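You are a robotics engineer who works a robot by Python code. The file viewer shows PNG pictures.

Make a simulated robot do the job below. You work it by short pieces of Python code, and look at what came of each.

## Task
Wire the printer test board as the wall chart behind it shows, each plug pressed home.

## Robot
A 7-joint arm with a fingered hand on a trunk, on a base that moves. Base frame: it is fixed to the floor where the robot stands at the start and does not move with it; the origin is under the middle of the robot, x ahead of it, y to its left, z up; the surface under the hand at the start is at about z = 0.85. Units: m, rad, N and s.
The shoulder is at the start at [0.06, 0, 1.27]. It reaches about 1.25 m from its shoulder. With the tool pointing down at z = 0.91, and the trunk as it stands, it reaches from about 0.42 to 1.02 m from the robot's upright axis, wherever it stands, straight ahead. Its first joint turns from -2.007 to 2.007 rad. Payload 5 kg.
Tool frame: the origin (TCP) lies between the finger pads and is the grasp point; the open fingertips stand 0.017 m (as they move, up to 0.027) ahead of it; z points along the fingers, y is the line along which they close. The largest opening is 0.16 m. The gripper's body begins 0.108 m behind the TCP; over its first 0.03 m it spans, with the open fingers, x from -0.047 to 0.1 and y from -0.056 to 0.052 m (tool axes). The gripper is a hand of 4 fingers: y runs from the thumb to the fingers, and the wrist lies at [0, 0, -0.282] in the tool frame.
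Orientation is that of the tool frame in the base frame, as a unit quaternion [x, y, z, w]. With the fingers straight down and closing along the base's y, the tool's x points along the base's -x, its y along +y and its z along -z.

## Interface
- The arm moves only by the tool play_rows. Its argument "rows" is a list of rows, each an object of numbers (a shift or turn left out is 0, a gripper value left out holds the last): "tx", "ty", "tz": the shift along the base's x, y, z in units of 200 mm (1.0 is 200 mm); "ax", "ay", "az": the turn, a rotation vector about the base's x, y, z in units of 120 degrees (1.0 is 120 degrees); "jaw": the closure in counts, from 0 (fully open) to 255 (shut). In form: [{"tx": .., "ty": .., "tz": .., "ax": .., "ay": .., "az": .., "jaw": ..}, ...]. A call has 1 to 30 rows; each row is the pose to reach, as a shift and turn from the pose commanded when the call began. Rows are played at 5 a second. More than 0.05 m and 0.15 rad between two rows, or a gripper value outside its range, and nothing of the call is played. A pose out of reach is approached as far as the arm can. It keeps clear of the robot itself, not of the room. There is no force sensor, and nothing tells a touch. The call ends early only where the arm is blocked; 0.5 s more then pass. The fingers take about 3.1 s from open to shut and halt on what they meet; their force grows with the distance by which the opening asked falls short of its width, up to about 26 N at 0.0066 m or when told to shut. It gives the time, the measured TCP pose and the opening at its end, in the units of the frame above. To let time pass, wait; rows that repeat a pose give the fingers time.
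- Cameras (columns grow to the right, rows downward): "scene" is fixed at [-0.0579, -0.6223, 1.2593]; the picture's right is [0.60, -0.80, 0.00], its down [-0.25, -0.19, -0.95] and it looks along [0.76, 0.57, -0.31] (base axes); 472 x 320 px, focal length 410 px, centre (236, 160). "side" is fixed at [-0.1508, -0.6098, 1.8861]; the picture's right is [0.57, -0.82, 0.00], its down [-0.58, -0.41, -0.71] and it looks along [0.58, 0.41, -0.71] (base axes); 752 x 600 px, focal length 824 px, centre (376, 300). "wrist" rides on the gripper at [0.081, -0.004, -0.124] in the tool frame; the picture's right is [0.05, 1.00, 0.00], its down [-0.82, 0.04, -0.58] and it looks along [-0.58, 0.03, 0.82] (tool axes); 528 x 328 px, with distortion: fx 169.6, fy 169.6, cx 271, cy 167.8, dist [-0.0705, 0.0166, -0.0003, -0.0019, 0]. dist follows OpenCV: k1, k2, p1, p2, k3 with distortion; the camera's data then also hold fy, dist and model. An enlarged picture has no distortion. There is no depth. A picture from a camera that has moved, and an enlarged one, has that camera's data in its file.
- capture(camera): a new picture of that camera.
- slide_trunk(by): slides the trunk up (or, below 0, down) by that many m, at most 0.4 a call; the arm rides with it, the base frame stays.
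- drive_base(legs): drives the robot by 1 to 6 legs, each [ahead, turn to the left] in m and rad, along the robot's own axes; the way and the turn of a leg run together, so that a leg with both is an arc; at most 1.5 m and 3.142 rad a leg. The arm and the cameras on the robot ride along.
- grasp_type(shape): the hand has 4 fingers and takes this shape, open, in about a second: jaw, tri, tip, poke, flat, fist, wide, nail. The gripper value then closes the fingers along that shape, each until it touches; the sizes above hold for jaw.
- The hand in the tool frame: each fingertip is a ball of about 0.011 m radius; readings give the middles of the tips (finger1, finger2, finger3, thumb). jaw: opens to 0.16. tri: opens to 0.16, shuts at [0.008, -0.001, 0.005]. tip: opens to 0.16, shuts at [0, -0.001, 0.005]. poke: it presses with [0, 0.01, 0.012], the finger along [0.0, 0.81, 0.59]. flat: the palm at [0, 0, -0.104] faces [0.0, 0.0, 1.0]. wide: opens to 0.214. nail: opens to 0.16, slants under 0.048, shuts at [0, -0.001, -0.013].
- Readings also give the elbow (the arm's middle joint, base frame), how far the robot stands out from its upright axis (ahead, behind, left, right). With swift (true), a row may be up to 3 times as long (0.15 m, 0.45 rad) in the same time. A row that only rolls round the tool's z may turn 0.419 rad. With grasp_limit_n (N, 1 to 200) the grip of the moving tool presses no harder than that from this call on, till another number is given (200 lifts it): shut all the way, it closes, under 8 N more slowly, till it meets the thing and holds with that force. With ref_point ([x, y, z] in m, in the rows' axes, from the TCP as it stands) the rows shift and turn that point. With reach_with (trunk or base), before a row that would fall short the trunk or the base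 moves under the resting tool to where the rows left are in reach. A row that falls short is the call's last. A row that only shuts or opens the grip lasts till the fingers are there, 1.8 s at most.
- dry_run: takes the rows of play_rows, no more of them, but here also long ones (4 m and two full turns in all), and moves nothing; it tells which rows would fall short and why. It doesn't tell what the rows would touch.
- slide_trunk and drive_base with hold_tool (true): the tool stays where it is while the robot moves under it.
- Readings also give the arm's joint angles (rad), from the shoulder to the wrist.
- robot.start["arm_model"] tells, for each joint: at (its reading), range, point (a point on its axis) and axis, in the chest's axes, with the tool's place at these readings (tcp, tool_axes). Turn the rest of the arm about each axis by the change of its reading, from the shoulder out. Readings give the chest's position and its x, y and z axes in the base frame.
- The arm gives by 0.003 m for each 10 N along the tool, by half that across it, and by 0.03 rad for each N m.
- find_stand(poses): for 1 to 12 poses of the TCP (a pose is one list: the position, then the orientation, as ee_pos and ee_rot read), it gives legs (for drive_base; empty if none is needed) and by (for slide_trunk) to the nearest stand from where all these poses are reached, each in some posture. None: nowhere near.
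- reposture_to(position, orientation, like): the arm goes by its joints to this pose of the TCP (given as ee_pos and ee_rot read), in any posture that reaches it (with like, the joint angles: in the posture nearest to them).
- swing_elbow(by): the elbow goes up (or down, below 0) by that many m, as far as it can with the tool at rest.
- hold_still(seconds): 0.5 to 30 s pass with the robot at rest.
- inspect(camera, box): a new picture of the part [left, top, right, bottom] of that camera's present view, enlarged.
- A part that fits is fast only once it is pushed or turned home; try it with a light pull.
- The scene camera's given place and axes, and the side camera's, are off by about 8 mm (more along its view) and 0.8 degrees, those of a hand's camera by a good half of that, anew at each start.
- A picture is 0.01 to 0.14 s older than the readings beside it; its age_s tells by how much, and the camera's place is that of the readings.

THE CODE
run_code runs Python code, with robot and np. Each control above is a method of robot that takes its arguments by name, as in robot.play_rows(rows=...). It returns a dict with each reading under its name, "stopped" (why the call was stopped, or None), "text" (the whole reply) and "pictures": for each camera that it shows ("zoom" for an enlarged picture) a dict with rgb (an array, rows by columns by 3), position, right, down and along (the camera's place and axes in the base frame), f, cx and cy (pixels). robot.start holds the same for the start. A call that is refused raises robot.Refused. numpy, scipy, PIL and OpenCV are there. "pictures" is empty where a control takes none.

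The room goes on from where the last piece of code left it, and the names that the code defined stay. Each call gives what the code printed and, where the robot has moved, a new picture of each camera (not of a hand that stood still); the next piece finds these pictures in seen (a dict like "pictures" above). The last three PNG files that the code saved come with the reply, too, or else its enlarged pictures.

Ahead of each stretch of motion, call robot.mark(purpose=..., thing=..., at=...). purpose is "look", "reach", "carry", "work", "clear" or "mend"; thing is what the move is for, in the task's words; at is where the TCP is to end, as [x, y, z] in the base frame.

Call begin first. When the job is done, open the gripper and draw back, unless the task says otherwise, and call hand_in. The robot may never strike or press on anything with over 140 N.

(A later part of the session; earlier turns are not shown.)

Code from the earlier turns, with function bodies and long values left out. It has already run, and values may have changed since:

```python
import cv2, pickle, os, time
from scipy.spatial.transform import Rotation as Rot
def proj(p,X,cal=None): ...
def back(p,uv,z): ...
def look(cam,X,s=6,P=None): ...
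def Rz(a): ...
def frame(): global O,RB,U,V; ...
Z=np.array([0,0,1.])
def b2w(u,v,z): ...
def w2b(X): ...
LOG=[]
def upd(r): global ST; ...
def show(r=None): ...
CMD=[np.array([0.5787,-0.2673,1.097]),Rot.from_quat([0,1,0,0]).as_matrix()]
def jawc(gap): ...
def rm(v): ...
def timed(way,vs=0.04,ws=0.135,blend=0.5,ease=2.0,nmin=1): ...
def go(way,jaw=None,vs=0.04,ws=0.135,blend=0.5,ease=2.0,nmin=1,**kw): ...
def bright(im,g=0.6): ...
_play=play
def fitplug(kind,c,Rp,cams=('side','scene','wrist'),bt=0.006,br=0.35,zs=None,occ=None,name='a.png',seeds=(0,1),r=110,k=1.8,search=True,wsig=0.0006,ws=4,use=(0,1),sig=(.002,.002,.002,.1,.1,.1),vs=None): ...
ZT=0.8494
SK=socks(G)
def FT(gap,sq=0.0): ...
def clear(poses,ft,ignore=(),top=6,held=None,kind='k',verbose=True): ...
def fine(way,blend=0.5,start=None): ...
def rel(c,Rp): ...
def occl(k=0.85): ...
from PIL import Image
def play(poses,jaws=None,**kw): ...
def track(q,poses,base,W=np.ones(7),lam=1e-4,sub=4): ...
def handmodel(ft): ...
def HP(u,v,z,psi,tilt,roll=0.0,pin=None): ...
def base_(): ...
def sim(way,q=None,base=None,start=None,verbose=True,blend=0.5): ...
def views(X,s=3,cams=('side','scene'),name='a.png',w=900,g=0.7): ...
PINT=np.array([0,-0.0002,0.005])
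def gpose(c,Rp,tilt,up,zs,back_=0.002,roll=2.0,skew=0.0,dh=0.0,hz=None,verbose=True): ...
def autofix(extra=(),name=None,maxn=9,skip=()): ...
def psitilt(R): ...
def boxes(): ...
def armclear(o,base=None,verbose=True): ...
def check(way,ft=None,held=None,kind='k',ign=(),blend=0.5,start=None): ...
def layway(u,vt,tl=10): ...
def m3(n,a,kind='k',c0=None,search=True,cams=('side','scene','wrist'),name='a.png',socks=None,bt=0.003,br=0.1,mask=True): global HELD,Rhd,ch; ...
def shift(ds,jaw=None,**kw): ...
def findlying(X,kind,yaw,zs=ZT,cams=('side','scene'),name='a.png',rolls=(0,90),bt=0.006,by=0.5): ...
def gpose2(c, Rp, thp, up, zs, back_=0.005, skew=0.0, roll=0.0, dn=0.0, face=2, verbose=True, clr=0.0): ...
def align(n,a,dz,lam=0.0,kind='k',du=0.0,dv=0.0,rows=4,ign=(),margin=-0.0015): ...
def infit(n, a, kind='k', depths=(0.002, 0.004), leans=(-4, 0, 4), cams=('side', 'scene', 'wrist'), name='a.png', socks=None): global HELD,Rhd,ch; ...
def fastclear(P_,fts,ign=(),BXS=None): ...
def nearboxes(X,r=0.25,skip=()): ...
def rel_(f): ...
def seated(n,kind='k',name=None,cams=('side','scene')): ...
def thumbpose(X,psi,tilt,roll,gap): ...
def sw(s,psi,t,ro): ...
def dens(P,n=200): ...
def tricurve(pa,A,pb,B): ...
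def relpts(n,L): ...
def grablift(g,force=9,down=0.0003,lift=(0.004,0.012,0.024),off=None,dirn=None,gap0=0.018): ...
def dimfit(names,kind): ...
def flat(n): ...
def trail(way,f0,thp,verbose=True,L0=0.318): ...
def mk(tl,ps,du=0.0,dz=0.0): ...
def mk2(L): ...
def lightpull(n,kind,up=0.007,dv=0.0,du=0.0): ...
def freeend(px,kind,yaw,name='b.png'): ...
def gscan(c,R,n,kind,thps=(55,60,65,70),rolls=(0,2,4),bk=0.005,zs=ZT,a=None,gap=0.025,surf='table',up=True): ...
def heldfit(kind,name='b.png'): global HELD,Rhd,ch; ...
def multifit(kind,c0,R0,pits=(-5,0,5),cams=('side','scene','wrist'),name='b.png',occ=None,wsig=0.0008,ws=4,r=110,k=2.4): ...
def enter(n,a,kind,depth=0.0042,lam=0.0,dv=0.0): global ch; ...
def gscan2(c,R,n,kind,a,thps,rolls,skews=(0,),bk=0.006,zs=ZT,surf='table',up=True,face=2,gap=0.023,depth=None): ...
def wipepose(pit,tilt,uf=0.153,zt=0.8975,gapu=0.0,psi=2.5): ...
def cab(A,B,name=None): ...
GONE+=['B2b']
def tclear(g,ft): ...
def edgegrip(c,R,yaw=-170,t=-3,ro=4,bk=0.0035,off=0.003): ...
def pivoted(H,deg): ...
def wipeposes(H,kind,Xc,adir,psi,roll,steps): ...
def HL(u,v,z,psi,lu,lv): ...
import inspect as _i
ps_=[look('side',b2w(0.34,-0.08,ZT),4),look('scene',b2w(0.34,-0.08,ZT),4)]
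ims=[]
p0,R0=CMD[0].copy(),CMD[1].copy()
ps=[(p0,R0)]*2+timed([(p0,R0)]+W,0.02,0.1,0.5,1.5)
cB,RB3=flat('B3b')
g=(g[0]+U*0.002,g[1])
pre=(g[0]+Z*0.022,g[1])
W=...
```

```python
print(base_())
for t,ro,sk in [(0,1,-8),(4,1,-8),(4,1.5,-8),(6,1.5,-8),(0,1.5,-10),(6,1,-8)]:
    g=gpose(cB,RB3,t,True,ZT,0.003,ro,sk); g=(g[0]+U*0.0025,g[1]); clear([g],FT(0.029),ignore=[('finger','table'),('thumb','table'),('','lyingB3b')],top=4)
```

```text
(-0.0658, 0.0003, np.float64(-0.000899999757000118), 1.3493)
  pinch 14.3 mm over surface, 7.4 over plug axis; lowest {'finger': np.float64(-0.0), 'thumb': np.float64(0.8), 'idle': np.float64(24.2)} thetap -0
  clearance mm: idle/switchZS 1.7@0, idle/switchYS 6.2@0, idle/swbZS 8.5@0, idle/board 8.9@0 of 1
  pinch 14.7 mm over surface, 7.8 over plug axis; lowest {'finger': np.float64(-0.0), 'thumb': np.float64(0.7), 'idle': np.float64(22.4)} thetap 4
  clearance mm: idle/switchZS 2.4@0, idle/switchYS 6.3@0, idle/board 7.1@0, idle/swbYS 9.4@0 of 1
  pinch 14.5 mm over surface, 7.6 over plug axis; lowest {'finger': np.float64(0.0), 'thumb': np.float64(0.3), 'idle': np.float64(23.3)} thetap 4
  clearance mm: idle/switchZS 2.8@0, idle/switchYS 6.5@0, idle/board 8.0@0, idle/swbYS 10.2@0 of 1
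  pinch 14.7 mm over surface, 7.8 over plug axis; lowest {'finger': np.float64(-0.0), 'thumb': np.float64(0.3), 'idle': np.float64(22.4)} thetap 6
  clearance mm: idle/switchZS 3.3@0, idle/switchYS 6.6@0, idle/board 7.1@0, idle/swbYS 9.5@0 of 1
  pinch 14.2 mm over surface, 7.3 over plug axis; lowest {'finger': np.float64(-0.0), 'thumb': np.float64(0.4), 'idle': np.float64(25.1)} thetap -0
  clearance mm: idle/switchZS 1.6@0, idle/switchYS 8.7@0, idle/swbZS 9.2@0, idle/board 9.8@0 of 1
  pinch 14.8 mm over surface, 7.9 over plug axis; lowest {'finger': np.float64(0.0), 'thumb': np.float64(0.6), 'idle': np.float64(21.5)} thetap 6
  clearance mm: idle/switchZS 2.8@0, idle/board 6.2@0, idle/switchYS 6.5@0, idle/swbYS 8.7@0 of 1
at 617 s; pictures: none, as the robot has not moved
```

```python
g=gpose(cB,RB3,8,True,ZT,0.003,1.7,-7); g=(g[0]+U*0.002,g[1]); pre=(g[0]+Z*0.022,g[1])
W=[HP(0.13,-0.105,1.025,80,-8,2,PINT),HP(0.18,-0.14,1.035,0,0,0,PINT),HP(0.27,-0.115,0.985,-80,6,1,PINT),(g[0]+Z*0.06,g[1]),pre]
WC=[(g[0]+Z*0.03,g[1]),HP(0.315,-0.17,0.96,-92,10,-2,PINT),HP(0.325,-0.30,1.03,-92,14,-6,PINT),HP(0.30,-0.41,1.05,-92,16,-8,PINT),HP(0.16,-0.43,1.11,-92,16,-8,PINT),HP(0.03,-0.41,1.20,-90,14,-4,PINT),HP(-0.09,-0.33,1.225,-90,14,1,PINT),HP(-0.128,-0.20,1.225,-90,14,1,PINT),HP(-0.128,-0.09,1.215,-90,14,1,PINT)]
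HELD=(g[1].T@(cB-g[0]),g[1].T@RB3)
b0=base_(); q0=np.array(ST['joint angles'])
for dz in (0,-0.08,-0.16):
    b=(b0[0],b0[1],b0[2],b0[3]+dz); print('trunk',dz)
    o=track(q0,[(CMD[0]+Z*dz*(1-f),CMD[1]) for f in np.linspace(0.1,1,10)],b); q=o[-1,:7]
    o=sim(W,q,b); armclear(o,b); o2=sim([g]+WC,o[-1,:7],b); armclear(o2,b); o3=sim(layway(-0.128,-0.01,8),o2[-1,:7],b); armclear(o3,b)
T=np.array([w2b(p+R@PINT) for p,R in fine(WC,0.5,start=g)]); f=np.array([0.298,0.232]); out=[]
for q in T:
    h=q[2]-ZT-0.01; r=np.sqrt(max(0.325**2-h*h,0.03**2)); d=q[:2]-f; n=np.linalg.norm(d)
    if n>r: f=q[:2]-d/n*r
    out.append(np.r_[q,f])
print(np.array(out)[::8].round(3))
```

```text
pinch 14.8 mm over surface, 7.9 over plug axis; lowest {'finger': np.float64(-0.0), 'thumb': np.float64(0.1), 'idle': np.float64(21.8)} thetap 8
trunk 0
  sim end [ 0.27  1.31  0.37  1.05  2.53 -0.96  0.59] err 0.0000 margin j5 0.33 maxstep 0.07 elbow Vt -0.17..0.01
  arm clearance mm: fore/shelf 38@41, wristj/chart 50@48, wristj/backwall 57@48 of 49
  sim end [ 0.44  0.21  0.66  2.32  2.69 -0.85  0.85] err 0.0000 margin j5 0.15 maxstep 0.06 elbow Vt -0.14..0.01
  arm clearance mm: wristj/bracketR 6@18, fore/shelf 13@16, wristj/chart 50@0 of 55
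  sim end [ 0.67  0.94  0.14  2.35  0.99 -0.3   1.87] err 0.0000 margin j4 0.09 maxstep 0.15 elbow Vt -0.17..-0.00
  arm clearance mm: elbow/shelf 206@22, wristj/board 236@22, wristj/table 241@22 of 23
trunk -0.08
  sim end [ 0.27  1.18  0.36  1.11  2.59 -1.01  0.57] err 0.0000 margin j5 0.27 maxstep 0.06 elbow Vt -0.17..0.00
  arm clearance mm: wristj/chart 50@48, wristj/backwall 57@48, fore/shelf 57@38 of 49
  sim end [-1.93 -0.31 -1.6   2.25  2.59 -1.11  0.96] err 0.0050 margin j2 0.01 maxstep 0.55 elbow Vt -0.13..0.01
  arm clearance mm: wristj/bracketR 6@18, fore/shelf 30@16, wristj/chart 50@0 of 55
  sim end [-1.93 -0.31 -2.3   2.67  1.89 -0.42  1.08] err 0.1856 margin j4 -0.10 maxstep 0.05 elbow Vt -0.13..-0.10
  arm clearance mm: wristj/shelf 247@0, wristj/leftwall 316@0, wristj/table 409@22 of 23
trunk -0.16
  sim end [ 0.28  1.08  0.38  1.14  2.62 -1.09  0.55] err 0.0000 margin j5 0.23 maxstep 0.06 elbow Vt -0.17..0.00
  arm clearance mm: wristj/chart 50@48, wristj/backwall 57@48, fore/shelf 76@38 of 49
  sim end [-1.28 -0.09 -1.06  2.14  2.84 -1.2   0.66] err 0.0086 margin j5 0.02 maxstep 0.68 elbow Vt -0.13..0.00
  arm clearance mm: wristj/bracketR 6@18, fore/shelf 49@20, wristj/chart 50@0 of 55
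  sim end [-1.96 -0.29 -2.39  2.6   2.11 -0.41  0.8 ] err 0.1077 margin j4 -0.03 maxstep 0.20 elbow Vt -0.12..-0.01
  arm clearance mm: wristj/shelf 237@0, wristj/leftwall 306@0, wristj/table 335@22 of 23
[[ 0.309 -0.081  0.87   0.298  0.232]
 [ 0.31  -0.102  0.91   0.298  0.219]
 [ 0.313 -0.141  0.938  0.3    0.175]
 [ 0.316 -0.181  0.964  0.302  0.127]
 [ 0.319 -0.222  0.988  0.305  0.076]
 [ 0.322 -0.265  1.011  0.307  0.023]
 [ 0.32  -0.309  1.028  0.31  -0.032]
 [ 0.312 -0.355  1.04   0.311 -0.085]
 [ 0.292 -0.396  1.052  0.309 -0.135]
 [ 0.253 -0.416  1.07   0.304 -0.174]
 [ 0.21  -0.423  1.089  0.293 -0.208]
 [ 0.167 -0.425  1.111  0.273 -0.248]
 [ 0.125 -0.424  1.135  0.239 -0.294]
 [ 0.086 -0.419  1.161  0.182 -0.346]
 [ 0.046 -0.408  1.185  0.074 -0.4  ]
 [ 0.005 -0.39   1.203  0.034 -0.398]
 [-0.035 -0.366  1.214 -0.009 -0.38 ]
 [-0.071 -0.335  1.221 -0.048 -0.354]
 [-0.097 -0.295  1.224 -0.08  -0.32 ]
 [-0.113 -0.25   1.225 -0.102 -0.278]
 [-0.124 -0.203  1.224 -0.116 -0.232]
 [-0.128 -0.156  1.221 -0.124 -0.185]
 [-0.128 -0.108  1.217 -0.127 -0.138]]
at 617 s; pictures: none, as the robot has not moved
```

```python
print(len(LOG), LOG[-1].keys()); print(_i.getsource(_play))
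for i,l in list(enumerate(LOG))[-75:]:
    try:
        r=l.get('r') or l
        print(i,{k:(np.round(v,3).tolist() if isinstance(v,(list,np.ndarray)) and np.size(v)<8 else None) for k,v in l.items() if k in('q','joint angles','pos','ee_pos')})
    except Exception as e: print(i,e); break
```

```text
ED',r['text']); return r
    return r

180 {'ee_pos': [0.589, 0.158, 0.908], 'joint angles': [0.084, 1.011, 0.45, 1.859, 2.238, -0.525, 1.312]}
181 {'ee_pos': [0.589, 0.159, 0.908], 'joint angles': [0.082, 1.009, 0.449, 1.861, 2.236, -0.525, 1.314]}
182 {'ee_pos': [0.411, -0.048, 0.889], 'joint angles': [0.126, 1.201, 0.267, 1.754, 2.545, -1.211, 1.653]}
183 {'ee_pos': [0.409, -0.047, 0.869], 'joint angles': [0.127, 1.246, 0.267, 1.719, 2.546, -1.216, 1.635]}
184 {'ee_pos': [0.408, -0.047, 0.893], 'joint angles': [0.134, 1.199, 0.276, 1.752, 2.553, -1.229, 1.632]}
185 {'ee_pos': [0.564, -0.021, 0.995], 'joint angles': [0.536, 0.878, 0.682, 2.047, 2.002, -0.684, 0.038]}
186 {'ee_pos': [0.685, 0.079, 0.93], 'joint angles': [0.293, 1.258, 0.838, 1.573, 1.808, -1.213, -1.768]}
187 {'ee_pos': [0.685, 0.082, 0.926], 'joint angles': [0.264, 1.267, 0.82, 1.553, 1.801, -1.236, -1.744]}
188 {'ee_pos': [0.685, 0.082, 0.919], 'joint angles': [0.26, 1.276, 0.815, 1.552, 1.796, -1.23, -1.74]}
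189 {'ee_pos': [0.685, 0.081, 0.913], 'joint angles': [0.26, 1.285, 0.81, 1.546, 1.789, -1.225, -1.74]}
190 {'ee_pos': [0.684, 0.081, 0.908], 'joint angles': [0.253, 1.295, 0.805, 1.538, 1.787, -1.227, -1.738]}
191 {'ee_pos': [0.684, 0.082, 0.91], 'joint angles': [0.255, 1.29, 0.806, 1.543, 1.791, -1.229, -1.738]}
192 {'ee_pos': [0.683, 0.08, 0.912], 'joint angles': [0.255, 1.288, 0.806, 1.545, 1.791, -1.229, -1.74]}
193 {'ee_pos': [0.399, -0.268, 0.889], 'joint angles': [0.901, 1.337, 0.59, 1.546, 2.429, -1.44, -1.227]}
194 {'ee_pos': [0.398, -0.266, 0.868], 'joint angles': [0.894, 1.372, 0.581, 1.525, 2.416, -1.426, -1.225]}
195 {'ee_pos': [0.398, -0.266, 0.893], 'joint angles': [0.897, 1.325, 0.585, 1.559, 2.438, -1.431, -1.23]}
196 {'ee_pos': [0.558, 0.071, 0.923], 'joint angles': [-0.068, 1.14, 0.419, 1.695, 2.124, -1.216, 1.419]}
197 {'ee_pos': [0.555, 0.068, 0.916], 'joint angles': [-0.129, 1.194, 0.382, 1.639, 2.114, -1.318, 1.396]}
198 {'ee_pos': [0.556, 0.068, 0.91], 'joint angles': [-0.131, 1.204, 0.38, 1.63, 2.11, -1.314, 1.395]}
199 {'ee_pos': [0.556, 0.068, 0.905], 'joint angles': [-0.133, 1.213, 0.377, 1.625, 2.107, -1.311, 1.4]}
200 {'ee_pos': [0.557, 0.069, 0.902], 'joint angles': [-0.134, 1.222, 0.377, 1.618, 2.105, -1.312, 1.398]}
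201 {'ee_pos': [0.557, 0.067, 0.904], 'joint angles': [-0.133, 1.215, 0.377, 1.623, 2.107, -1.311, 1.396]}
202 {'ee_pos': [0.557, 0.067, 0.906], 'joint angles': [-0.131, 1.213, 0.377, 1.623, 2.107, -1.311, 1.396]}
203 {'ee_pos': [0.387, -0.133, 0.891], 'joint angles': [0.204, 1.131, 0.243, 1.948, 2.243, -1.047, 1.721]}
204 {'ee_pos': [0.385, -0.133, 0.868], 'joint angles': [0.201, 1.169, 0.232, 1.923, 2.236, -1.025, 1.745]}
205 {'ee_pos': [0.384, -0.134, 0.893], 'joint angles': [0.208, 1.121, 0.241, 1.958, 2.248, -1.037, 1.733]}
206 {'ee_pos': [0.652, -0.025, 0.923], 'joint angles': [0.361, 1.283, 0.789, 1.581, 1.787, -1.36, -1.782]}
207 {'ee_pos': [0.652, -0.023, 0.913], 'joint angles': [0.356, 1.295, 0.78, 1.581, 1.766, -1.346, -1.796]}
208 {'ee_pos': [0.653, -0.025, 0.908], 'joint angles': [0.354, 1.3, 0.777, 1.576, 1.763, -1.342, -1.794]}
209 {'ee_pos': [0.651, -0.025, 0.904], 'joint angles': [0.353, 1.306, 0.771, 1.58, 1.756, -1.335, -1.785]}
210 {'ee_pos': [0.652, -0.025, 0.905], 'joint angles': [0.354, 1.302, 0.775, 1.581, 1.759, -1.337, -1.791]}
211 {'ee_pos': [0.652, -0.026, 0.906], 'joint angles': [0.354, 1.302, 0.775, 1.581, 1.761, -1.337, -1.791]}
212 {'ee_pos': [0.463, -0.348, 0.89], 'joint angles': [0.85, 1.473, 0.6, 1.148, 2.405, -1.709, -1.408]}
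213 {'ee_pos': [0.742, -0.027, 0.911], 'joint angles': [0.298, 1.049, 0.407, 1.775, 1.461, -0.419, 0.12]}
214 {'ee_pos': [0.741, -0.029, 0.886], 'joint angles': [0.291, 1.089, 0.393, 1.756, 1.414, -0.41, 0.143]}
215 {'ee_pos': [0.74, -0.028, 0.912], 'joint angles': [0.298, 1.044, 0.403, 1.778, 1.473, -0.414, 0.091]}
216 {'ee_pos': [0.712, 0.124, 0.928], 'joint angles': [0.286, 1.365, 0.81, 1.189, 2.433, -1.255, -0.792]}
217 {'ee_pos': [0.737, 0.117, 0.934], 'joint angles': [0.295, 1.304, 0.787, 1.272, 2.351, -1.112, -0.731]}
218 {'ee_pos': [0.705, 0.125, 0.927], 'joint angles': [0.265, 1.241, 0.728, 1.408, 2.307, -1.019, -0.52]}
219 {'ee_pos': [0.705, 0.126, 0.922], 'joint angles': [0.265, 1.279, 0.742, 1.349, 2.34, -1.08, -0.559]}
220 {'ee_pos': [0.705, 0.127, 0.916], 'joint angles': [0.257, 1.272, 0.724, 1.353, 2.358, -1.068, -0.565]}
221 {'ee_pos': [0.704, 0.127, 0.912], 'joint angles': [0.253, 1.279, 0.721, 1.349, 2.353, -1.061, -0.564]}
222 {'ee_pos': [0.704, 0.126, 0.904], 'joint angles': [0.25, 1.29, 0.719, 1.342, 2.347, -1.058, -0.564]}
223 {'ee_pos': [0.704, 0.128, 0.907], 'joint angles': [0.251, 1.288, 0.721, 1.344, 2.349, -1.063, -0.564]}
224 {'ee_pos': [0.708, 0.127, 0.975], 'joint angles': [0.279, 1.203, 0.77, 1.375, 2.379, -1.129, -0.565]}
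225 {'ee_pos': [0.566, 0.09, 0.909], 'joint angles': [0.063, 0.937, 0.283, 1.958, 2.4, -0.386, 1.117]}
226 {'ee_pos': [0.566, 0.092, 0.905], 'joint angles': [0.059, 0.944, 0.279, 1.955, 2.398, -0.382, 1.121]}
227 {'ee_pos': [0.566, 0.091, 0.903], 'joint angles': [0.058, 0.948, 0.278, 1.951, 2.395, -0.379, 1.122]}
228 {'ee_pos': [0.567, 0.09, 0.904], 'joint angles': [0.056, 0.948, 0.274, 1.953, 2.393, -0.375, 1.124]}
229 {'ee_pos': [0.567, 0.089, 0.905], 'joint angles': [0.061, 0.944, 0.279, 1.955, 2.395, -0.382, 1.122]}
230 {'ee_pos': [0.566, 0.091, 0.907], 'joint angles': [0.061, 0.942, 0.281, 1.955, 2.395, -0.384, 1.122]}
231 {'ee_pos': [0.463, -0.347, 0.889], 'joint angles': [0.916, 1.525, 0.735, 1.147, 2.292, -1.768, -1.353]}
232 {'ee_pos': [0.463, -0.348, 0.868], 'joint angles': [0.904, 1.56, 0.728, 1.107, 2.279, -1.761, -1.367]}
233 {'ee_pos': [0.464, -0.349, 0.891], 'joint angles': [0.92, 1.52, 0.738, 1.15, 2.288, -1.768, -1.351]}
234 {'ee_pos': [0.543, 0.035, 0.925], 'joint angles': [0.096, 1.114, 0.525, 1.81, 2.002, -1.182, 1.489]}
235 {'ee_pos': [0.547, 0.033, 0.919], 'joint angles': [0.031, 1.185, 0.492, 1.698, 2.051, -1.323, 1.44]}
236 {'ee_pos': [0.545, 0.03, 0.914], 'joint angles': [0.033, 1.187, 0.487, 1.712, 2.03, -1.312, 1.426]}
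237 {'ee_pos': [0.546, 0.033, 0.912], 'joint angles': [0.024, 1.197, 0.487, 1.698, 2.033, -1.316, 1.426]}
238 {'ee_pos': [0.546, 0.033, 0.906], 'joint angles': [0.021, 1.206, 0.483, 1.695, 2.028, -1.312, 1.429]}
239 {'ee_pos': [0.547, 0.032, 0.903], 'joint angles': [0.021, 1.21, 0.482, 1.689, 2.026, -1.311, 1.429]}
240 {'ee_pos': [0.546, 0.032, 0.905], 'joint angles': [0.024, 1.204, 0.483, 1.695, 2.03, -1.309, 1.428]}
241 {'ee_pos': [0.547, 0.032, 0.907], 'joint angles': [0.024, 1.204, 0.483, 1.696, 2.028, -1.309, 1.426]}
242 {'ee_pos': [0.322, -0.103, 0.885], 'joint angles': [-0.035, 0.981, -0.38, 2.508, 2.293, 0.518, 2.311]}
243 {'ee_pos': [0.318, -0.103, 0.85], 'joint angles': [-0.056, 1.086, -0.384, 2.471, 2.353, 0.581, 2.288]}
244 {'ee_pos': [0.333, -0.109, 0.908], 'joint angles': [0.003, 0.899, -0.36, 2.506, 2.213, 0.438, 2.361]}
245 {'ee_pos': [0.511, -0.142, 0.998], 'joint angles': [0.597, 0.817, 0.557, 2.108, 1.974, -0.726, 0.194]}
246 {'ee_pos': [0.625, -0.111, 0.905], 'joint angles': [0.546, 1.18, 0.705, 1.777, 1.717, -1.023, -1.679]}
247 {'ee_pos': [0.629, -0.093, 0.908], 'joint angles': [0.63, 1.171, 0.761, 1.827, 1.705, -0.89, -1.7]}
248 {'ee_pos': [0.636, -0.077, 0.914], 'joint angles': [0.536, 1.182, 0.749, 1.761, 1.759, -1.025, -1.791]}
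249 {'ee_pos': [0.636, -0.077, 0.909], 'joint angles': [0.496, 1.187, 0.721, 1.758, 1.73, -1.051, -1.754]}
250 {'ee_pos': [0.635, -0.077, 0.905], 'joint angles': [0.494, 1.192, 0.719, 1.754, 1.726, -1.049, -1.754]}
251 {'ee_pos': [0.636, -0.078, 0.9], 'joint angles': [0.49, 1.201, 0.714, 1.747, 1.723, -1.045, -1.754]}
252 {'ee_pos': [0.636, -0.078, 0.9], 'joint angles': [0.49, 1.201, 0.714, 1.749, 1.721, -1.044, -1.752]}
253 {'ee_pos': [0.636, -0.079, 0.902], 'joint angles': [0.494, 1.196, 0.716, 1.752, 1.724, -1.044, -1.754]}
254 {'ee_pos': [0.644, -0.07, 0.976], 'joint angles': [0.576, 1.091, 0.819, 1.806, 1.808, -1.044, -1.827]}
at 617 s; pictures: none, as the robot has not moved
```

```python
print(LOG[-1].keys())
last=None
for i,l in enumerate(LOG):
    p=np.array(l['ee_pos']); R=Rot.from_quat(l['ee_rot']).as_matrix(); q=w2b(p+R@PINT)
    if i>60 and (last is None or np.linalg.norm(q-last)>0.03): print(i,q.round(3),np.round(psitilt(R)).astype(int),np.round(l['joint angles'],2),l.get('finger_gap'),np.round(l.get('chest position',[0,0,0]),2))
    last=q
```

```text
dict_keys(['stopped', 'clock', 'ee_pos', 'ee_rot', 'finger_gap', 'shape', 'fingertips', 'joint angles', 'elbow', "joints allow a turn about the tool's z of", 'trunk travel left (down, up)', 'robot x, y, heading', 'stands out', 'chest position', 'chest axes', 'cmd', 'wr'])
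61 [-0.13   0.231  0.859] [-90 -30   0] [-0.24  1.04  0.14  2.1   2.31  0.43  1.42] 0.0093 [-0.07  0.    1.35]
64 [-0.131  0.223  0.897] [-88 -42   2] [-0.06  1.04  0.21  2.15  2.13  0.59  1.43] 0.0282 [-0.07  0.    1.35]
66 [-0.128  0.225  0.864] [-89 -52   0] [-0.02  1.19  0.19  2.12  2.15  0.83  1.27] 0.029 [-0.07  0.    1.35]
68 [-0.003  0.139  0.914] [-90  25  -1] [-0.12  1.11  0.47  1.63  2.21 -1.03  1.45] 0.0102 [-0.07  0.    1.35]
79 [-0.12  -0.073  0.875] [-103   48    0] [-0.1   1.18  0.31  1.88  2.24 -1.12  1.7 ] 0.0254 [-0.07  0.    1.35]
82 [0.113 0.167 0.921] [-1 -9  2] [ 0.27  1.32  0.88  1.38  2.17 -1.08 -0.44] 0.007 [-0.07  0.    1.35]
97 [0.132 0.168 0.937] [-2 23  1] [ 0.06  1.05  0.52  1.74  1.58 -0.64  0.34] 0.024 [-0.07  0.    1.35]
98 [ 0.354 -0.183  0.883] [-89   0   1] [ 0.52  1.4   0.61  0.95  2.41 -0.99  0.35] 0.0234 [-0.07  0.    1.35]
101 [ 0.339 -0.172  0.925] [-89   2   1] [ 0.51  1.3   0.58  1.05  2.41 -1.    0.42] 0.0105 [-0.07  0.    1.35]
102 [ 0.324 -0.077  1.099] [-90  13   2] [ 0.32  1.11  0.56  1.04  2.4  -1.27  0.58] 0.0105 [-0.07 -0.    1.35]
103 [0.178 0.004 1.285] [-90  13 -32] [ 0.07  0.45  0.34  1.85  2.1  -0.78  1.34] 0.0104 [-0.07 -0.    1.35]
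104 [-0.123  0.165  1.236] [-90  14   1] [-0.07  0.47  0.61  1.91  2.69 -1.1   1.21] 0.0104 [-0.07 -0.    1.35]
105 [ 0.    -0.024  1.215] [-94  14   1] [ 0.24  0.45  0.51  1.96  2.65 -1.    0.92] 0.0104 [-0.07 -0.    1.35]
128 [-0.127  0.176  1.19 ] [-90  14   1] [-0.1   0.55  0.6   1.92  2.65 -1.04  1.27] 0.0104 [-0.07 -0.    1.35]
129 [-0.128 -0.113  0.867] [-90  12   1] [-0.26  0.95 -0.16  2.29  1.88 -0.06  1.72] 0.0105 [-0.07  0.    1.35]
134 [-0.001  0.031  0.919] [-90 -22   3] [ 0.57  1.04  0.64  2.05  2.36 -0.23  0.86] 0.011 [-0.07  0.    1.35]
139 [-0.058  0.02   1.042] [-75 -22   1] [ 0.78  0.89  0.92  2.2   2.42 -0.45  0.64] 0.0243 [-0.07  0.    1.35]
140 [-0.118  0.244  0.877] [-43 -34  -1] [ 0.41  1.44  0.95  1.79  2.3  -0.59  0.28] 0.0243 [-0.07  0.    1.35]
147 [-0.123  0.214  0.954] [-55 -27   0] [ 0.38  1.14  0.87  2.01  2.31 -0.42  0.61] 0.0125 [-0.07  0.    1.35]
149 [0.119 0.118 0.92 ] [-92  33  -2] [-0.18  1.23  0.32  1.26  2.32 -1.23  1.2 ] 0.011 [-0.07  0.    1.35]
156 [0.161 0.138 1.041] [-85  15   2] [ 0.02  1.04  0.51  1.32  2.41 -1.14  0.91] 0.0198 [-0.07 -0.    1.35]
157 [ 0.407 -0.353  0.883] [-37  41   3] [ 0.37  1.27  0.09  1.29  1.49 -0.48  0.49] 0.0386 [-0.07  0.    1.35]
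158 [ 0.344 -0.327  0.868] [-90   3   1] [ 0.65  1.4   0.55  0.95  2.4  -0.96  0.24] 0.0394 [-0.07 -0.    1.35]
161 [ 0.348 -0.313  0.927] [-102    3   -3] [ 0.64  1.28  0.53  1.09  2.4  -0.9   0.52] 0.0114 [-0.07 -0.    1.35]
162 [ 0.151 -0.115  1.26 ] [-89  13 -29] [ 0.09  0.35  0.13  2.02  2.22 -0.56  1.13] 0.0113 [-0.07  0.    1.35]
163 [-0.126  0.142  1.19 ] [-90  14   1] [-0.17  0.47  0.45  1.98  2.73 -0.98  1.17] 0.0113 [-0.07  0.    1.35]
164 [-0.125 -0.143  0.866] [-90  12   1] [-0.3   0.97 -0.27  2.32  2.11  0.04  1.46] 0.0111 [-0.07  0.    1.35]
165 [-0.124  0.164  0.871] [-93 -56  -1] [0.13 1.22 0.18 2.19 2.11 0.93 1.17] 0.0245 [-0.07  0.    1.35]
168 [-0.123  0.159  0.896] [-92 -46   0] [0.04 1.07 0.17 2.25 2.19 0.75 1.25] 0.0098 [-0.07  0.    1.35]
169 [0.001 0.079 0.922] [-89  34   1] [-0.18  1.1   0.34  1.63  2.3  -1.1   1.34] 0.0095 [-0.07  0.    1.35]
182 [-0.107 -0.146  0.886] [-134   52    2] [ 0.13  1.2   0.27  1.75  2.54 -1.21  1.65] 0.0265 [-0.07  0.    1.35]
185 [ 0.034 -0.072  0.99 ] [-19   4   5] [ 0.54  0.88  0.68  2.05  2.   -0.68  0.04] 0.0105 [-0.07  0.    1.35]
186 [0.119 0.059 0.926] [ 92 -20   4] [ 0.29  1.26  0.84  1.57  1.81 -1.21 -1.77] 0.0105 [-0.07  0.    1.35]
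193 [-0.054 -0.356  0.886] [  2 -50   1] [ 0.9   1.34  0.59  1.55  2.43 -1.44 -1.23] 0.0271 [-0.07 -0.    1.35]
196 [-0.     0.012  0.919] [-88  41   2] [-0.07  1.14  0.42  1.7   2.12 -1.22  1.42] 0.0126 [-0.07  0.    1.35]
203 [-0.104 -0.234  0.888] [-123   48   -2] [ 0.2   1.13  0.24  1.95  2.24 -1.05  1.72] 0.0259 [-0.07  0.    1.35]
206 [ 0.118 -0.051  0.918] [ 89 -32   1] [ 0.36  1.28  0.79  1.58  1.79 -1.36 -1.78] 0.0111 [-0.07  0.    1.35]
212 [ 0.03  -0.413  0.887] [  2 -54   0] [ 0.85  1.47  0.6   1.15  2.4  -1.71 -1.41] 0.0247 [-0.07  0.    1.35]
213 [ 0.207 -0.024  0.906] [ 3 22  2] [ 0.3   1.05  0.41  1.78  1.46 -0.42  0.12] 0.0247 [-0.07  0.    1.35]
216 [0.129 0.111 0.923] [  2 -22   1] [ 0.29  1.36  0.81  1.19  2.43 -1.25 -0.79] 0.0137 [-0.07 -0.    1.35]
218 [0.123 0.11  0.922] [-3 -9  5] [ 0.26  1.24  0.73  1.41  2.31 -1.02 -0.52] 0.0137 [-0.07 -0.    1.35]
224 [0.126 0.112 0.97 ] [ -3 -12   5] [ 0.28  1.2   0.77  1.38  2.38 -1.13 -0.56] 0.0198 [-0.07 -0.    1.35]
225 [0.002 0.035 0.904] [-90   2   1] [ 0.06  0.94  0.28  1.96  2.4  -0.39  1.12] 0.0272 [-0.07  0.    1.35]
231 [ 0.03  -0.413  0.886] [  2 -54   0] [ 0.92  1.52  0.74  1.15  2.29 -1.77 -1.35] 0.0231 [-0.07  0.    1.35]
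234 [-0.003 -0.027  0.921] [-89  37   1] [ 0.1   1.11  0.52  1.81  2.   -1.18  1.49] 0.013 [-0.07  0.    1.35]
242 [-0.174 -0.221  0.88 ] [-170   -3    4] [-0.04  0.98 -0.38  2.51  2.29  0.52  2.31] 0.0374 [-0.07  0.    1.35]
243 [-0.177 -0.223  0.845] [-170   -3    4] [-0.06  1.09 -0.38  2.47  2.35  0.58  2.29] 0.0182 [-0.07  0.    1.35]
244 [-0.161 -0.224  0.903] [-170   -3    4] [ 0.    0.9  -0.36  2.51  2.21  0.44  2.36] 0.0177 [-0.07  0.    1.35]
245 [ 0.019 -0.204  0.993] [-35   8  13] [ 0.6   0.82  0.56  2.11  1.97 -0.73  0.19] 0.0174 [-0.07  0.    1.35]
246 [ 0.119 -0.141  0.901] [ 83 -20   6] [ 0.55  1.18  0.7   1.78  1.72 -1.02 -1.68] 0.0174 [-0.07  0.    1.35]
254 [ 0.124 -0.096  0.971] [ 89 -16   4] [ 0.58  1.09  0.82  1.81  1.81 -1.04 -1.83] 0.025 [-0.07  0.    1.35]
at 617 s; pictures: none, as the robot has not moved
```

```python
def lay2(P0,P1,tl=8,psi=-90):
    # free plug to land at P0 (u,v), held plug to end at P1
    P0=np.array(P0); P1=np.array(P1); e=(P1-P0)/np.linalg.norm(P1-P0); T=P0-e*0.036; ps_=np.degrees(np.arctan2(e[1],e[0]))
    S=[(0.085,0.321,14),(0.135,0.298,14),(0.195,0.245,14),(0.278,0.15,14),(0.328,0.06,13),(0.342,0.027,tl),(0.344,0.0175,tl)]
    return [HP(*(T+e*s),ZT+h,ps_,t,1,PINT) for s,h,t in S]
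WC=[(g[0]+Z*0.03,g[1]),HP(0.315,-0.085,0.97,-92,10,-6,PINT),HP(0.32,-0.10,1.07,-92,12,-22,PINT),HP(0.315,-0.14,1.15,-92,13,-38,PINT),HP(0.28,-0.20,1.215,-92,13,-44,PINT),HP(0.17,-0.26,1.255,-90,14,-34,PINT),HP(0.03,-0.27,1.25,-88,14,-14,PINT),HP(-0.09,-0.19,1.235,-86,14,-2,PINT),HP(-0.122,-0.06,1.2,-84,14,1,PINT)]
WL=lay2((-0.13,0.005),(-0.095,-0.305))
o=sim(W); armclear(o); o2=sim([g]+WC,o[-1,:7]); armclear(o2); o3=sim(WL,o2[-1,:7]); armclear(o3)
print(o2[::6,:7].round(2)); print(o3[::4,:7].round(2)); print([w2b(p+R@PINT).round(3) for p,R in WL])
T=np.array([w2b(p+R@PINT) for p,R in fine(WC,0.5,start=g)]); f=np.array([0.298,0.232]); out=[]
for q in T:
    h=q[2]-ZT-0.01; r=np.sqrt(max(0.325**2-h*h,0.03**2)); d=q[:2]-f; n=np.linalg.norm(d)
    if n>r: f=q[:2]-d/n*r
    out.append(np.r_[q,f])
print(np.array(out)[::8].round(3)); clear(fine(WC,0.5,start=g),FT(0.011,0.63),ignore=[('','lyingB3b')])
```

```text
sim end [ 0.27  1.31  0.37  1.05  2.53 -0.96  0.59] err 0.0000 margin j5 0.33 maxstep 0.07 elbow Vt -0.17..0.01
  arm clearance mm: fore/shelf 38@41, wristj/chart 50@48, wristj/backwall 57@48 of 49
  sim end [ 0.08  0.23  0.33  2.3   2.73 -0.79  0.76] err 0.0002 margin j5 0.13 maxstep 0.14 elbow Vt -0.01..0.17
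  arm clearance mm: fore/shelf 24@9, wristj/chart 50@0, wristj/backwall 57@0 of 47
  sim end [-0.    1.   -0.41  2.31  2.08  0.23  1.01] err 0.0000 margin j4 0.14 maxstep 0.07 elbow Vt 0.04..0.12
  arm clearance mm: elbow/shelf 168@21, wristj/board 228@21, wristj/pcb 235@21 of 22
[[ 0.27  1.33  0.37  1.04  2.53 -0.95  0.59]
 [ 0.24  1.06  0.3   1.31  2.44 -0.79  0.75]
 [ 0.08  0.79  0.02  1.64  2.19 -0.44  1.15]
 [-0.31  0.66 -0.57  1.9   1.75 -0.08  1.74]
 [-0.01  0.39 -0.27  2.08  2.   -0.22  1.25]
 [ 0.32  0.23  0.07  2.18  2.49 -0.46  0.62]
 [ 0.32  0.14  0.17  2.29  2.67 -0.66  0.47]
 [ 0.19  0.15  0.27  2.34  2.73 -0.76  0.61]]
[[ 0.05  0.27  0.33  2.3   2.7  -0.76  0.81]
 [ 0.1   0.33  0.26  2.37  2.6  -0.62  0.81]
 [ 0.13  0.43  0.14  2.42  2.44 -0.47  0.85]
 [ 0.1   0.56 -0.03  2.43  2.25 -0.29  0.94]
 [-0.01  0.75 -0.27  2.4   2.1  -0.07  1.05]
 [-0.02  0.95 -0.4   2.33  2.08  0.18  1.02]]
[array([-0.125, -0.044,  1.17 ]), array([-0.119, -0.093,  1.147]), array([-0.112, -0.153,  1.094]), array([-0.103, -0.235,  0.999]), array([-0.097, -0.285,  0.909]), array([-0.096, -0.299,  0.876]), array([-0.095, -0.301,  0.867])]
[[ 0.309 -0.081  0.87   0.298  0.232]
 [ 0.311 -0.082  0.918  0.298  0.232]
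 [ 0.314 -0.085  0.965  0.299  0.221]
 [ 0.317 -0.091  1.013  0.3    0.195]
 [ 0.319 -0.101  1.06   0.303  0.155]
 [ 0.318 -0.117  1.105  0.306  0.095]
 [ 0.312 -0.141  1.146  0.309  0.012]
 [ 0.298 -0.169  1.182  0.302 -0.128]
 [ 0.274 -0.198  1.211  0.289 -0.172]
 [ 0.238 -0.223  1.23   0.261 -0.203]
 [ 0.197 -0.243  1.244  0.223 -0.229]
 [ 0.152 -0.258  1.252  0.181 -0.248]
 [ 0.105 -0.265  1.253  0.134 -0.26 ]
 [ 0.057 -0.264  1.25   0.087 -0.264]
 [ 0.011 -0.252  1.247  0.04  -0.258]
 [-0.031 -0.229  1.242 -0.004 -0.242]
 [-0.068 -0.199  1.236 -0.044 -0.217]
 [-0.094 -0.16   1.227 -0.076 -0.184]
 [-0.108 -0.116  1.215 -0.097 -0.144]
 [-0.119 -0.071  1.203 -0.111 -0.1  ]]
  clearance mm: idle/board 1.0@0, fingernail/table 5.9@0, thumbnail/table 6.0@0, thumb/table 9.0@0, finger/table 9.9@0, idle/table 16.3@0 of 155
at 617 s; pictures: none, as the robot has not moved
```

```python
W=[HP(0.13,-0.105,1.025,80,-8,2,PINT),HP(0.18,-0.14,1.03,0,0,0,PINT),HP(0.27,-0.115,0.975,-80,6,0,PINT),(g[0]+Z*0.055,g[1]),pre]
print(check(W,FT(0.028)))
robot.mark(purpose='reach',thing='blue lead for X STOP',at=pre[0].tolist())
go(W,jawc(0.028),vs=0.04,ws=0.135); show()
autofix(maxn=4); cB,RB3=fitplug('b',cB,RB3,cams=('side','scene','wrist'),search=False,occ=occl(),name='a.png',sig=(.002,.002,.0003,.01,.01,.1)); rel(cB,RB3)
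```

```text
clearance mm: idle/switchYS 15.6@117, thumb/lyingB3b 16.6@117, finger/lyingB3b 18.9@117, fingernail/lyingB3b 20.4@117, idle/switchZS 21.2@117, fingernail/table 22.3@117 of 118
  cables: []
  sim end [ 0.27  1.31  0.37  1.05  2.53 -0.96  0.59] err 0.0000 margin j5 0.33 maxstep 0.08 elbow Vt -0.17..0.01
  arm clearance mm: fore/shelf 43@41, wristj/chart 50@47, wristj/backwall 57@47 of 48
  dry 25 rows: every row is in reach
(0.0156, 0.0433, True)
t 622.4 stop None pos [0.825, -0.1128, 0.8903] rot [-0.57, 0.819, -0.028, -0.067] gap 0.0269
 tips [[0.0302, 0.124, -0.0146], [0.0001, 0.0246, 0.0055], [-0.0294, 0.125, -0.0146], [0.0004, -0.0276, 0.0042]]
 q [0.288, 1.319, 0.415, 1.044, 2.477, -0.979, 0.616] elbow [0.4699, -0.1228, 1.435]
  no socket for wrist fix
uvz [ 0.3069 -0.0838  0.8561] yaw(board),pitch,roll [-85.8  -0.4   0.5] low 0.8491 wcam [ 0.8 -0.1 -0. ] sd [0.22 0.15 0.2 ] [0.4 0.4 0.3] [(86, 0.9), (59, 0.88), (100, 0.98)] 2s
  finger, thumb in plug frame [ -5.9 -22.1  29.9] [ 0.8 29.7 29.2]
at 622 s; pictures: scene, wrist, side, a.png
```

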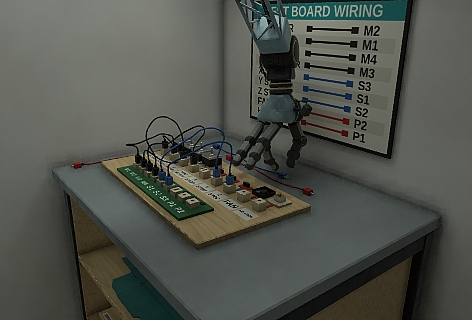

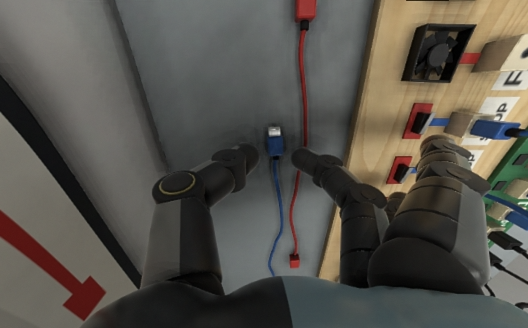

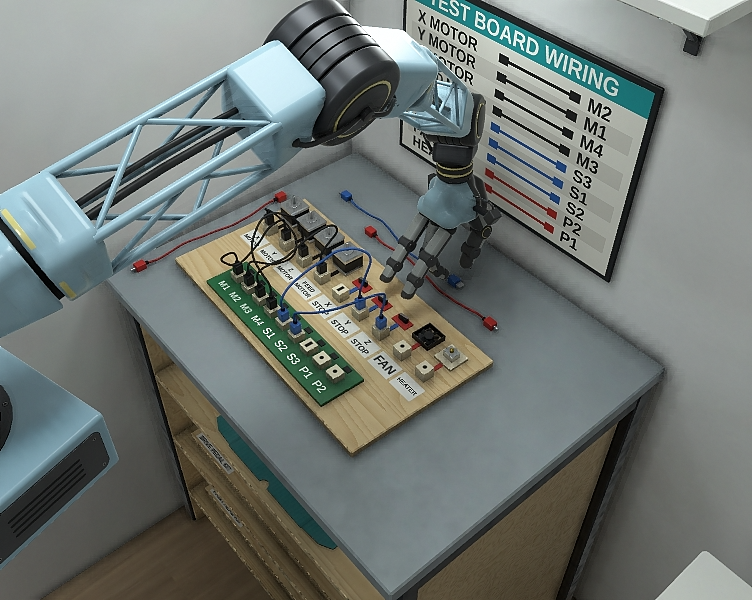

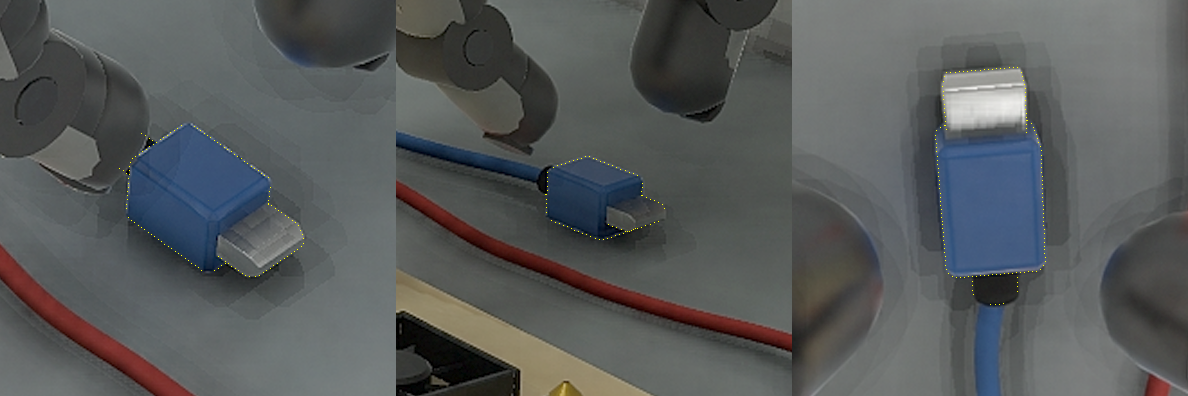

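```python
p=look('wrist',cB-U*0.02,3); im=p['rgb'].astype(int); m=(im[...,0]>1.6*im[...,1])&(im[...,0]>1.6*im[...,2])&(im[...,0]>60)
pts=[]
for r_ in range(0,im.shape[0],12):
    xs=np.where(m[r_])[0]
    if 3<len(xs)<30 and xs.max()-xs.min()<30: pts.append(w2b(back(p,(xs.mean(),r_),ZT+0.002)))
pts=np.array(pts); print(pts[:,:2].round(4).tolist())
g=gpose(np.r_[cB[:2],ZT+0.0069],Rz(np.arctan2(RB3[1,0],RB3[0,0])),8,True,ZT,0.003,1.7,-7); g=(g[0]+U*0.0015,g[1])
for gap in (0.028,0.024,0.022):
    n_,C,Rr=handmodel(FT(gap)); X=np.array([w2b(x) for x in C@g[1].T+g[0]]); k=[i for i,a in enumerate(n_) if a.startswith('finger') and X[i,2]-Rr[i]<ZT+0.0045]
    print(gap,[(n_[i],X[i].round(4).tolist(),round(float(Rr[i]),4)) for i in k])
```

```text
[[0.2811, -0.1393], [0.2806, -0.1357], [0.2796, -0.1321], [0.2791, -0.1284], [0.2782, -0.1246], [0.2778, -0.1207], [0.2772, -0.1168], [0.2768, -0.1127], [0.2768, -0.1086], [0.2764, -0.1044], [0.2758, -0.1001], [0.2753, -0.0956], [0.2745, -0.0911], [0.2742, -0.0865], [0.2738, -0.0818], [0.2789, -0.0453], [0.2793, -0.0395], [0.2797, -0.0336], [0.2801, -0.0276], [0.2805, -0.0214], [0.2809, -0.015], [0.282, -0.0084]]
  pinch 14.8 mm over surface, 7.9 over plug axis; lowest {'finger': np.float64(-0.0), 'thumb': np.float64(0.1), 'idle': np.float64(21.8)} thetap 8
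0.028 [('finger', [0.2837, -0.0797, 0.8639], 0.0103), ('fingernail', [0.2828, -0.076, 0.8507], 0.001), ('fingernail', [0.2823, -0.0869, 0.8522], 0.001)]
0.024 [('finger', [0.2857, -0.0798, 0.8638], 0.0103), ('fingernail', [0.285, -0.0761, 0.8506], 0.001), ('fingernail', [0.2845, -0.087, 0.8521], 0.001)]
0.022 [('finger', [0.2867, -0.0799, 0.8638], 0.0103), ('fingernail', [0.2862, -0.0762, 0.8505], 0.001), ('fingernail', [0.2857, -0.087, 0.8521], 0.001)]
at 622 s; pictures: 2384_zoom.png
```

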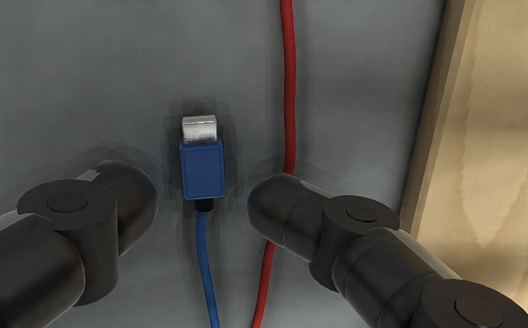

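```python
robot.mark(purpose='reach',thing='blue lead for X STOP',at=g[0].tolist())
grablift(g,force=5.5,lift=(0.005,0.015,0.028))
HELD=(g[1].T@(cB-g[0]),g[1].T@RB3); heldfit('b','a.png'); GONE+=['B3a','B3b']
```

```text
off [ 0.9 -0.4 -0.8]
  at grasp rel. plan [-0.6  0.5  2. ] in tool [-0.1  0.6 -2. ]
t 626.0 stop None pos [0.8227, -0.1108, 0.8996] rot [-0.57, 0.819, -0.029, -0.067] gap 0.0148
 tips [[0.0296, 0.0987, 0.0036], [0.0, 0.0157, 0.0052], [-0.0294, 0.1051, 0.0008], [0.0, -0.019, 0.0029]]
 q [0.295, 1.304, 0.426, 1.063, 2.468, -0.979, 0.625] elbow [0.4677, -0.126, 1.4433]
scores [np.float64(0.465)]
uvz [ 0.3073 -0.0832  0.8863] yaw(board),pitch,roll [-89.9  -1.3  -1.3] low 0.8791 wcam [-0.2 -0.  -0.4] sd [0.26 0.2  0.22] [1.  0.7 0.3] [(66, 0.77), (46, 0.78), (115, 0.67)] 14s
uvz [ 0.3073 -0.0833  0.8864] yaw(board),pitch,roll [-89.9  -0.9  -1.5] low 0.8792 wcam [-0.2 -0.  -0.8] sd [0.28 0.21 0.23] [1.  0.7 0.3] [(67, 0.78), (46, 0.8), (115, 0.66)] 2s
  finger, thumb in plug frame [ -4.2 -17.6   7.1] [-2.5 17.1  9.3]
at 626 s; pictures: scene, wrist, side, a.png
```

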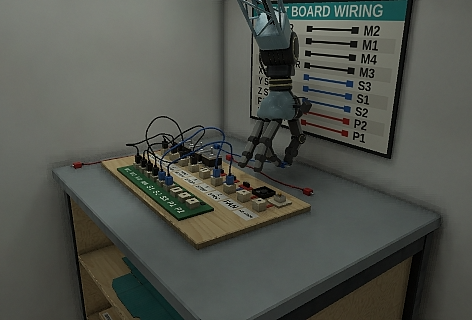

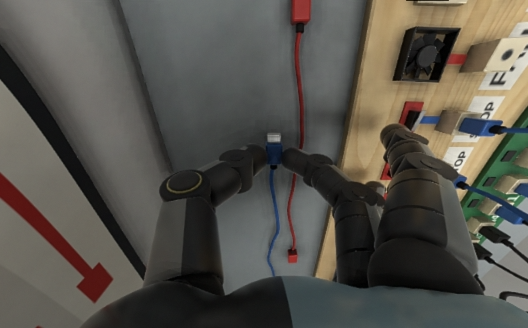

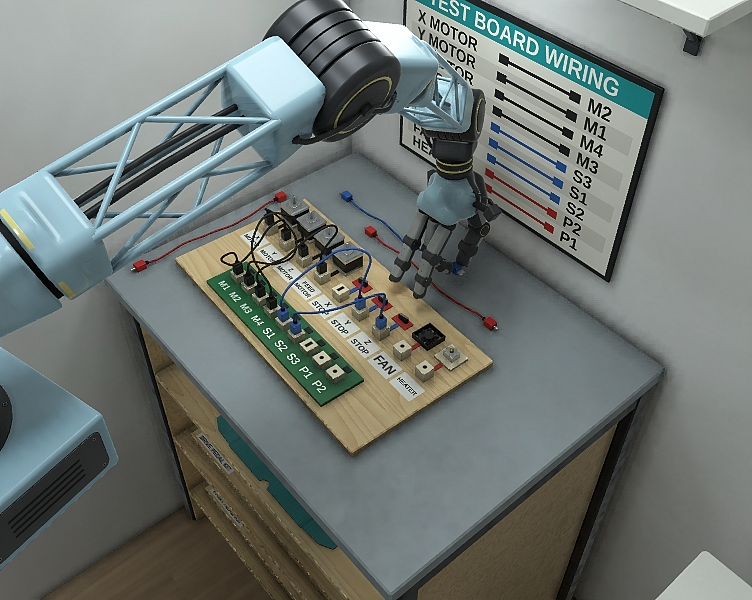

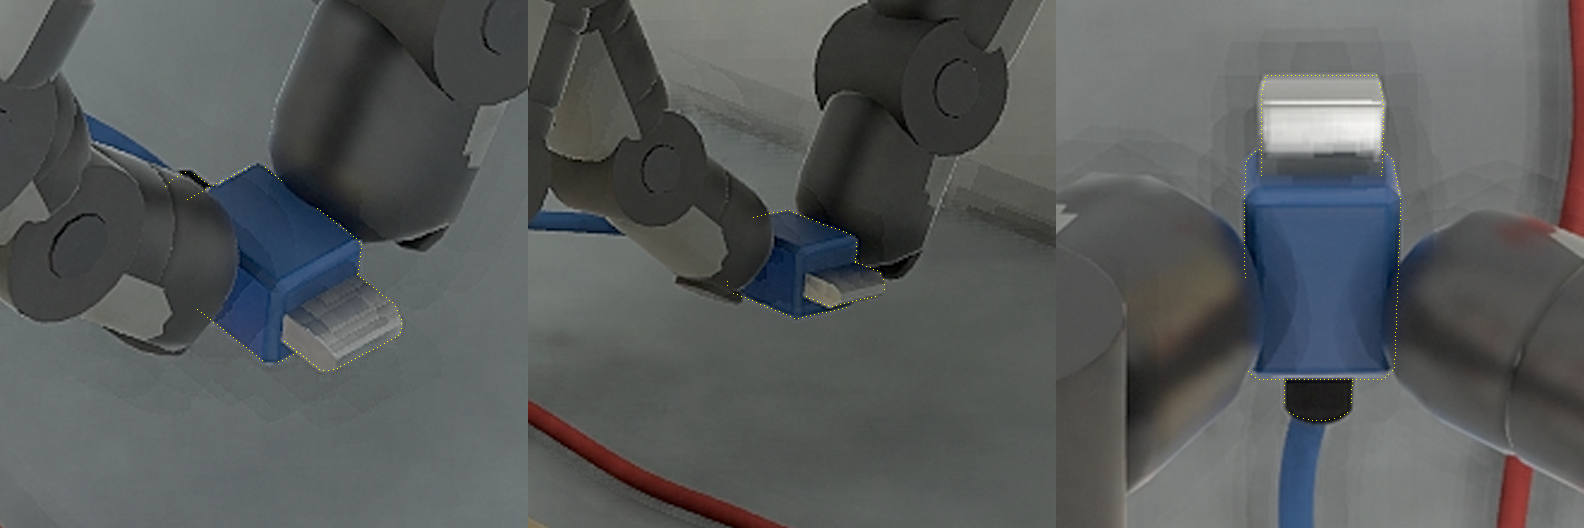

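```python
WC=[HP(0.315,-0.085,0.96,-92,10,-10,PINT),HP(0.319,-0.10,1.06,-92,12,-28,PINT),HP(0.315,-0.14,1.15,-92,13,-42,PINT),HP(0.28,-0.20,1.215,-92,13,-45,PINT),HP(0.17,-0.26,1.252,-90,14,-34,PINT),HP(0.03,-0.27,1.25,-88,14,-14,PINT),HP(-0.09,-0.19,1.235,-86,14,-2,PINT),HP(-0.122,-0.03,1.205,-84,14,1,PINT)]
r=check(WC,FT(0.014,0.63)); print(r); assert r[2] and r[1]>0.03
robot.mark(purpose='carry',thing='blue lead for X STOP to the front strip',at=WC[-1][0].tolist())
go(WC,None,vs=0.04,ws=0.12,ease=3); show(); views(b2w(-0.12,-0.03,0.98),1.6)
```

```text
clearance mm: idle/switchYS 26.5@0, idle/board 27.5@0, idle/switchZS 29.7@0 of 154
  cables: []
  sim end [ 0.04  0.25  0.36  2.26  2.74 -0.83  0.81] err 0.0005 margin j5 0.12 maxstep 0.27 elbow Vt -0.01..0.15
  arm clearance mm: fore/shelf 43@6, wristj/chart 66@0, wristj/backwall 73@0 of 46
  dry 23 rows: every row is in reach
(0.0265, 0.0433, True)
t 632.0 stop None pos [0.4285, 0.067, 1.2113] rot [-0.629, 0.768, -0.072, -0.098] gap 0.0147
 tips [[0.0296, 0.0987, 0.0036], [0.0, 0.0157, 0.0052], [-0.0304, 0.1048, 0.0015], [0.0, -0.019, 0.0029]]
 q [0.052, 0.251, 0.375, 2.257, 2.731, -0.827, 0.822] elbow [0.1573, 0.0098, 1.8218]
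at 634 s; pictures: scene, wrist, side, a.png
```

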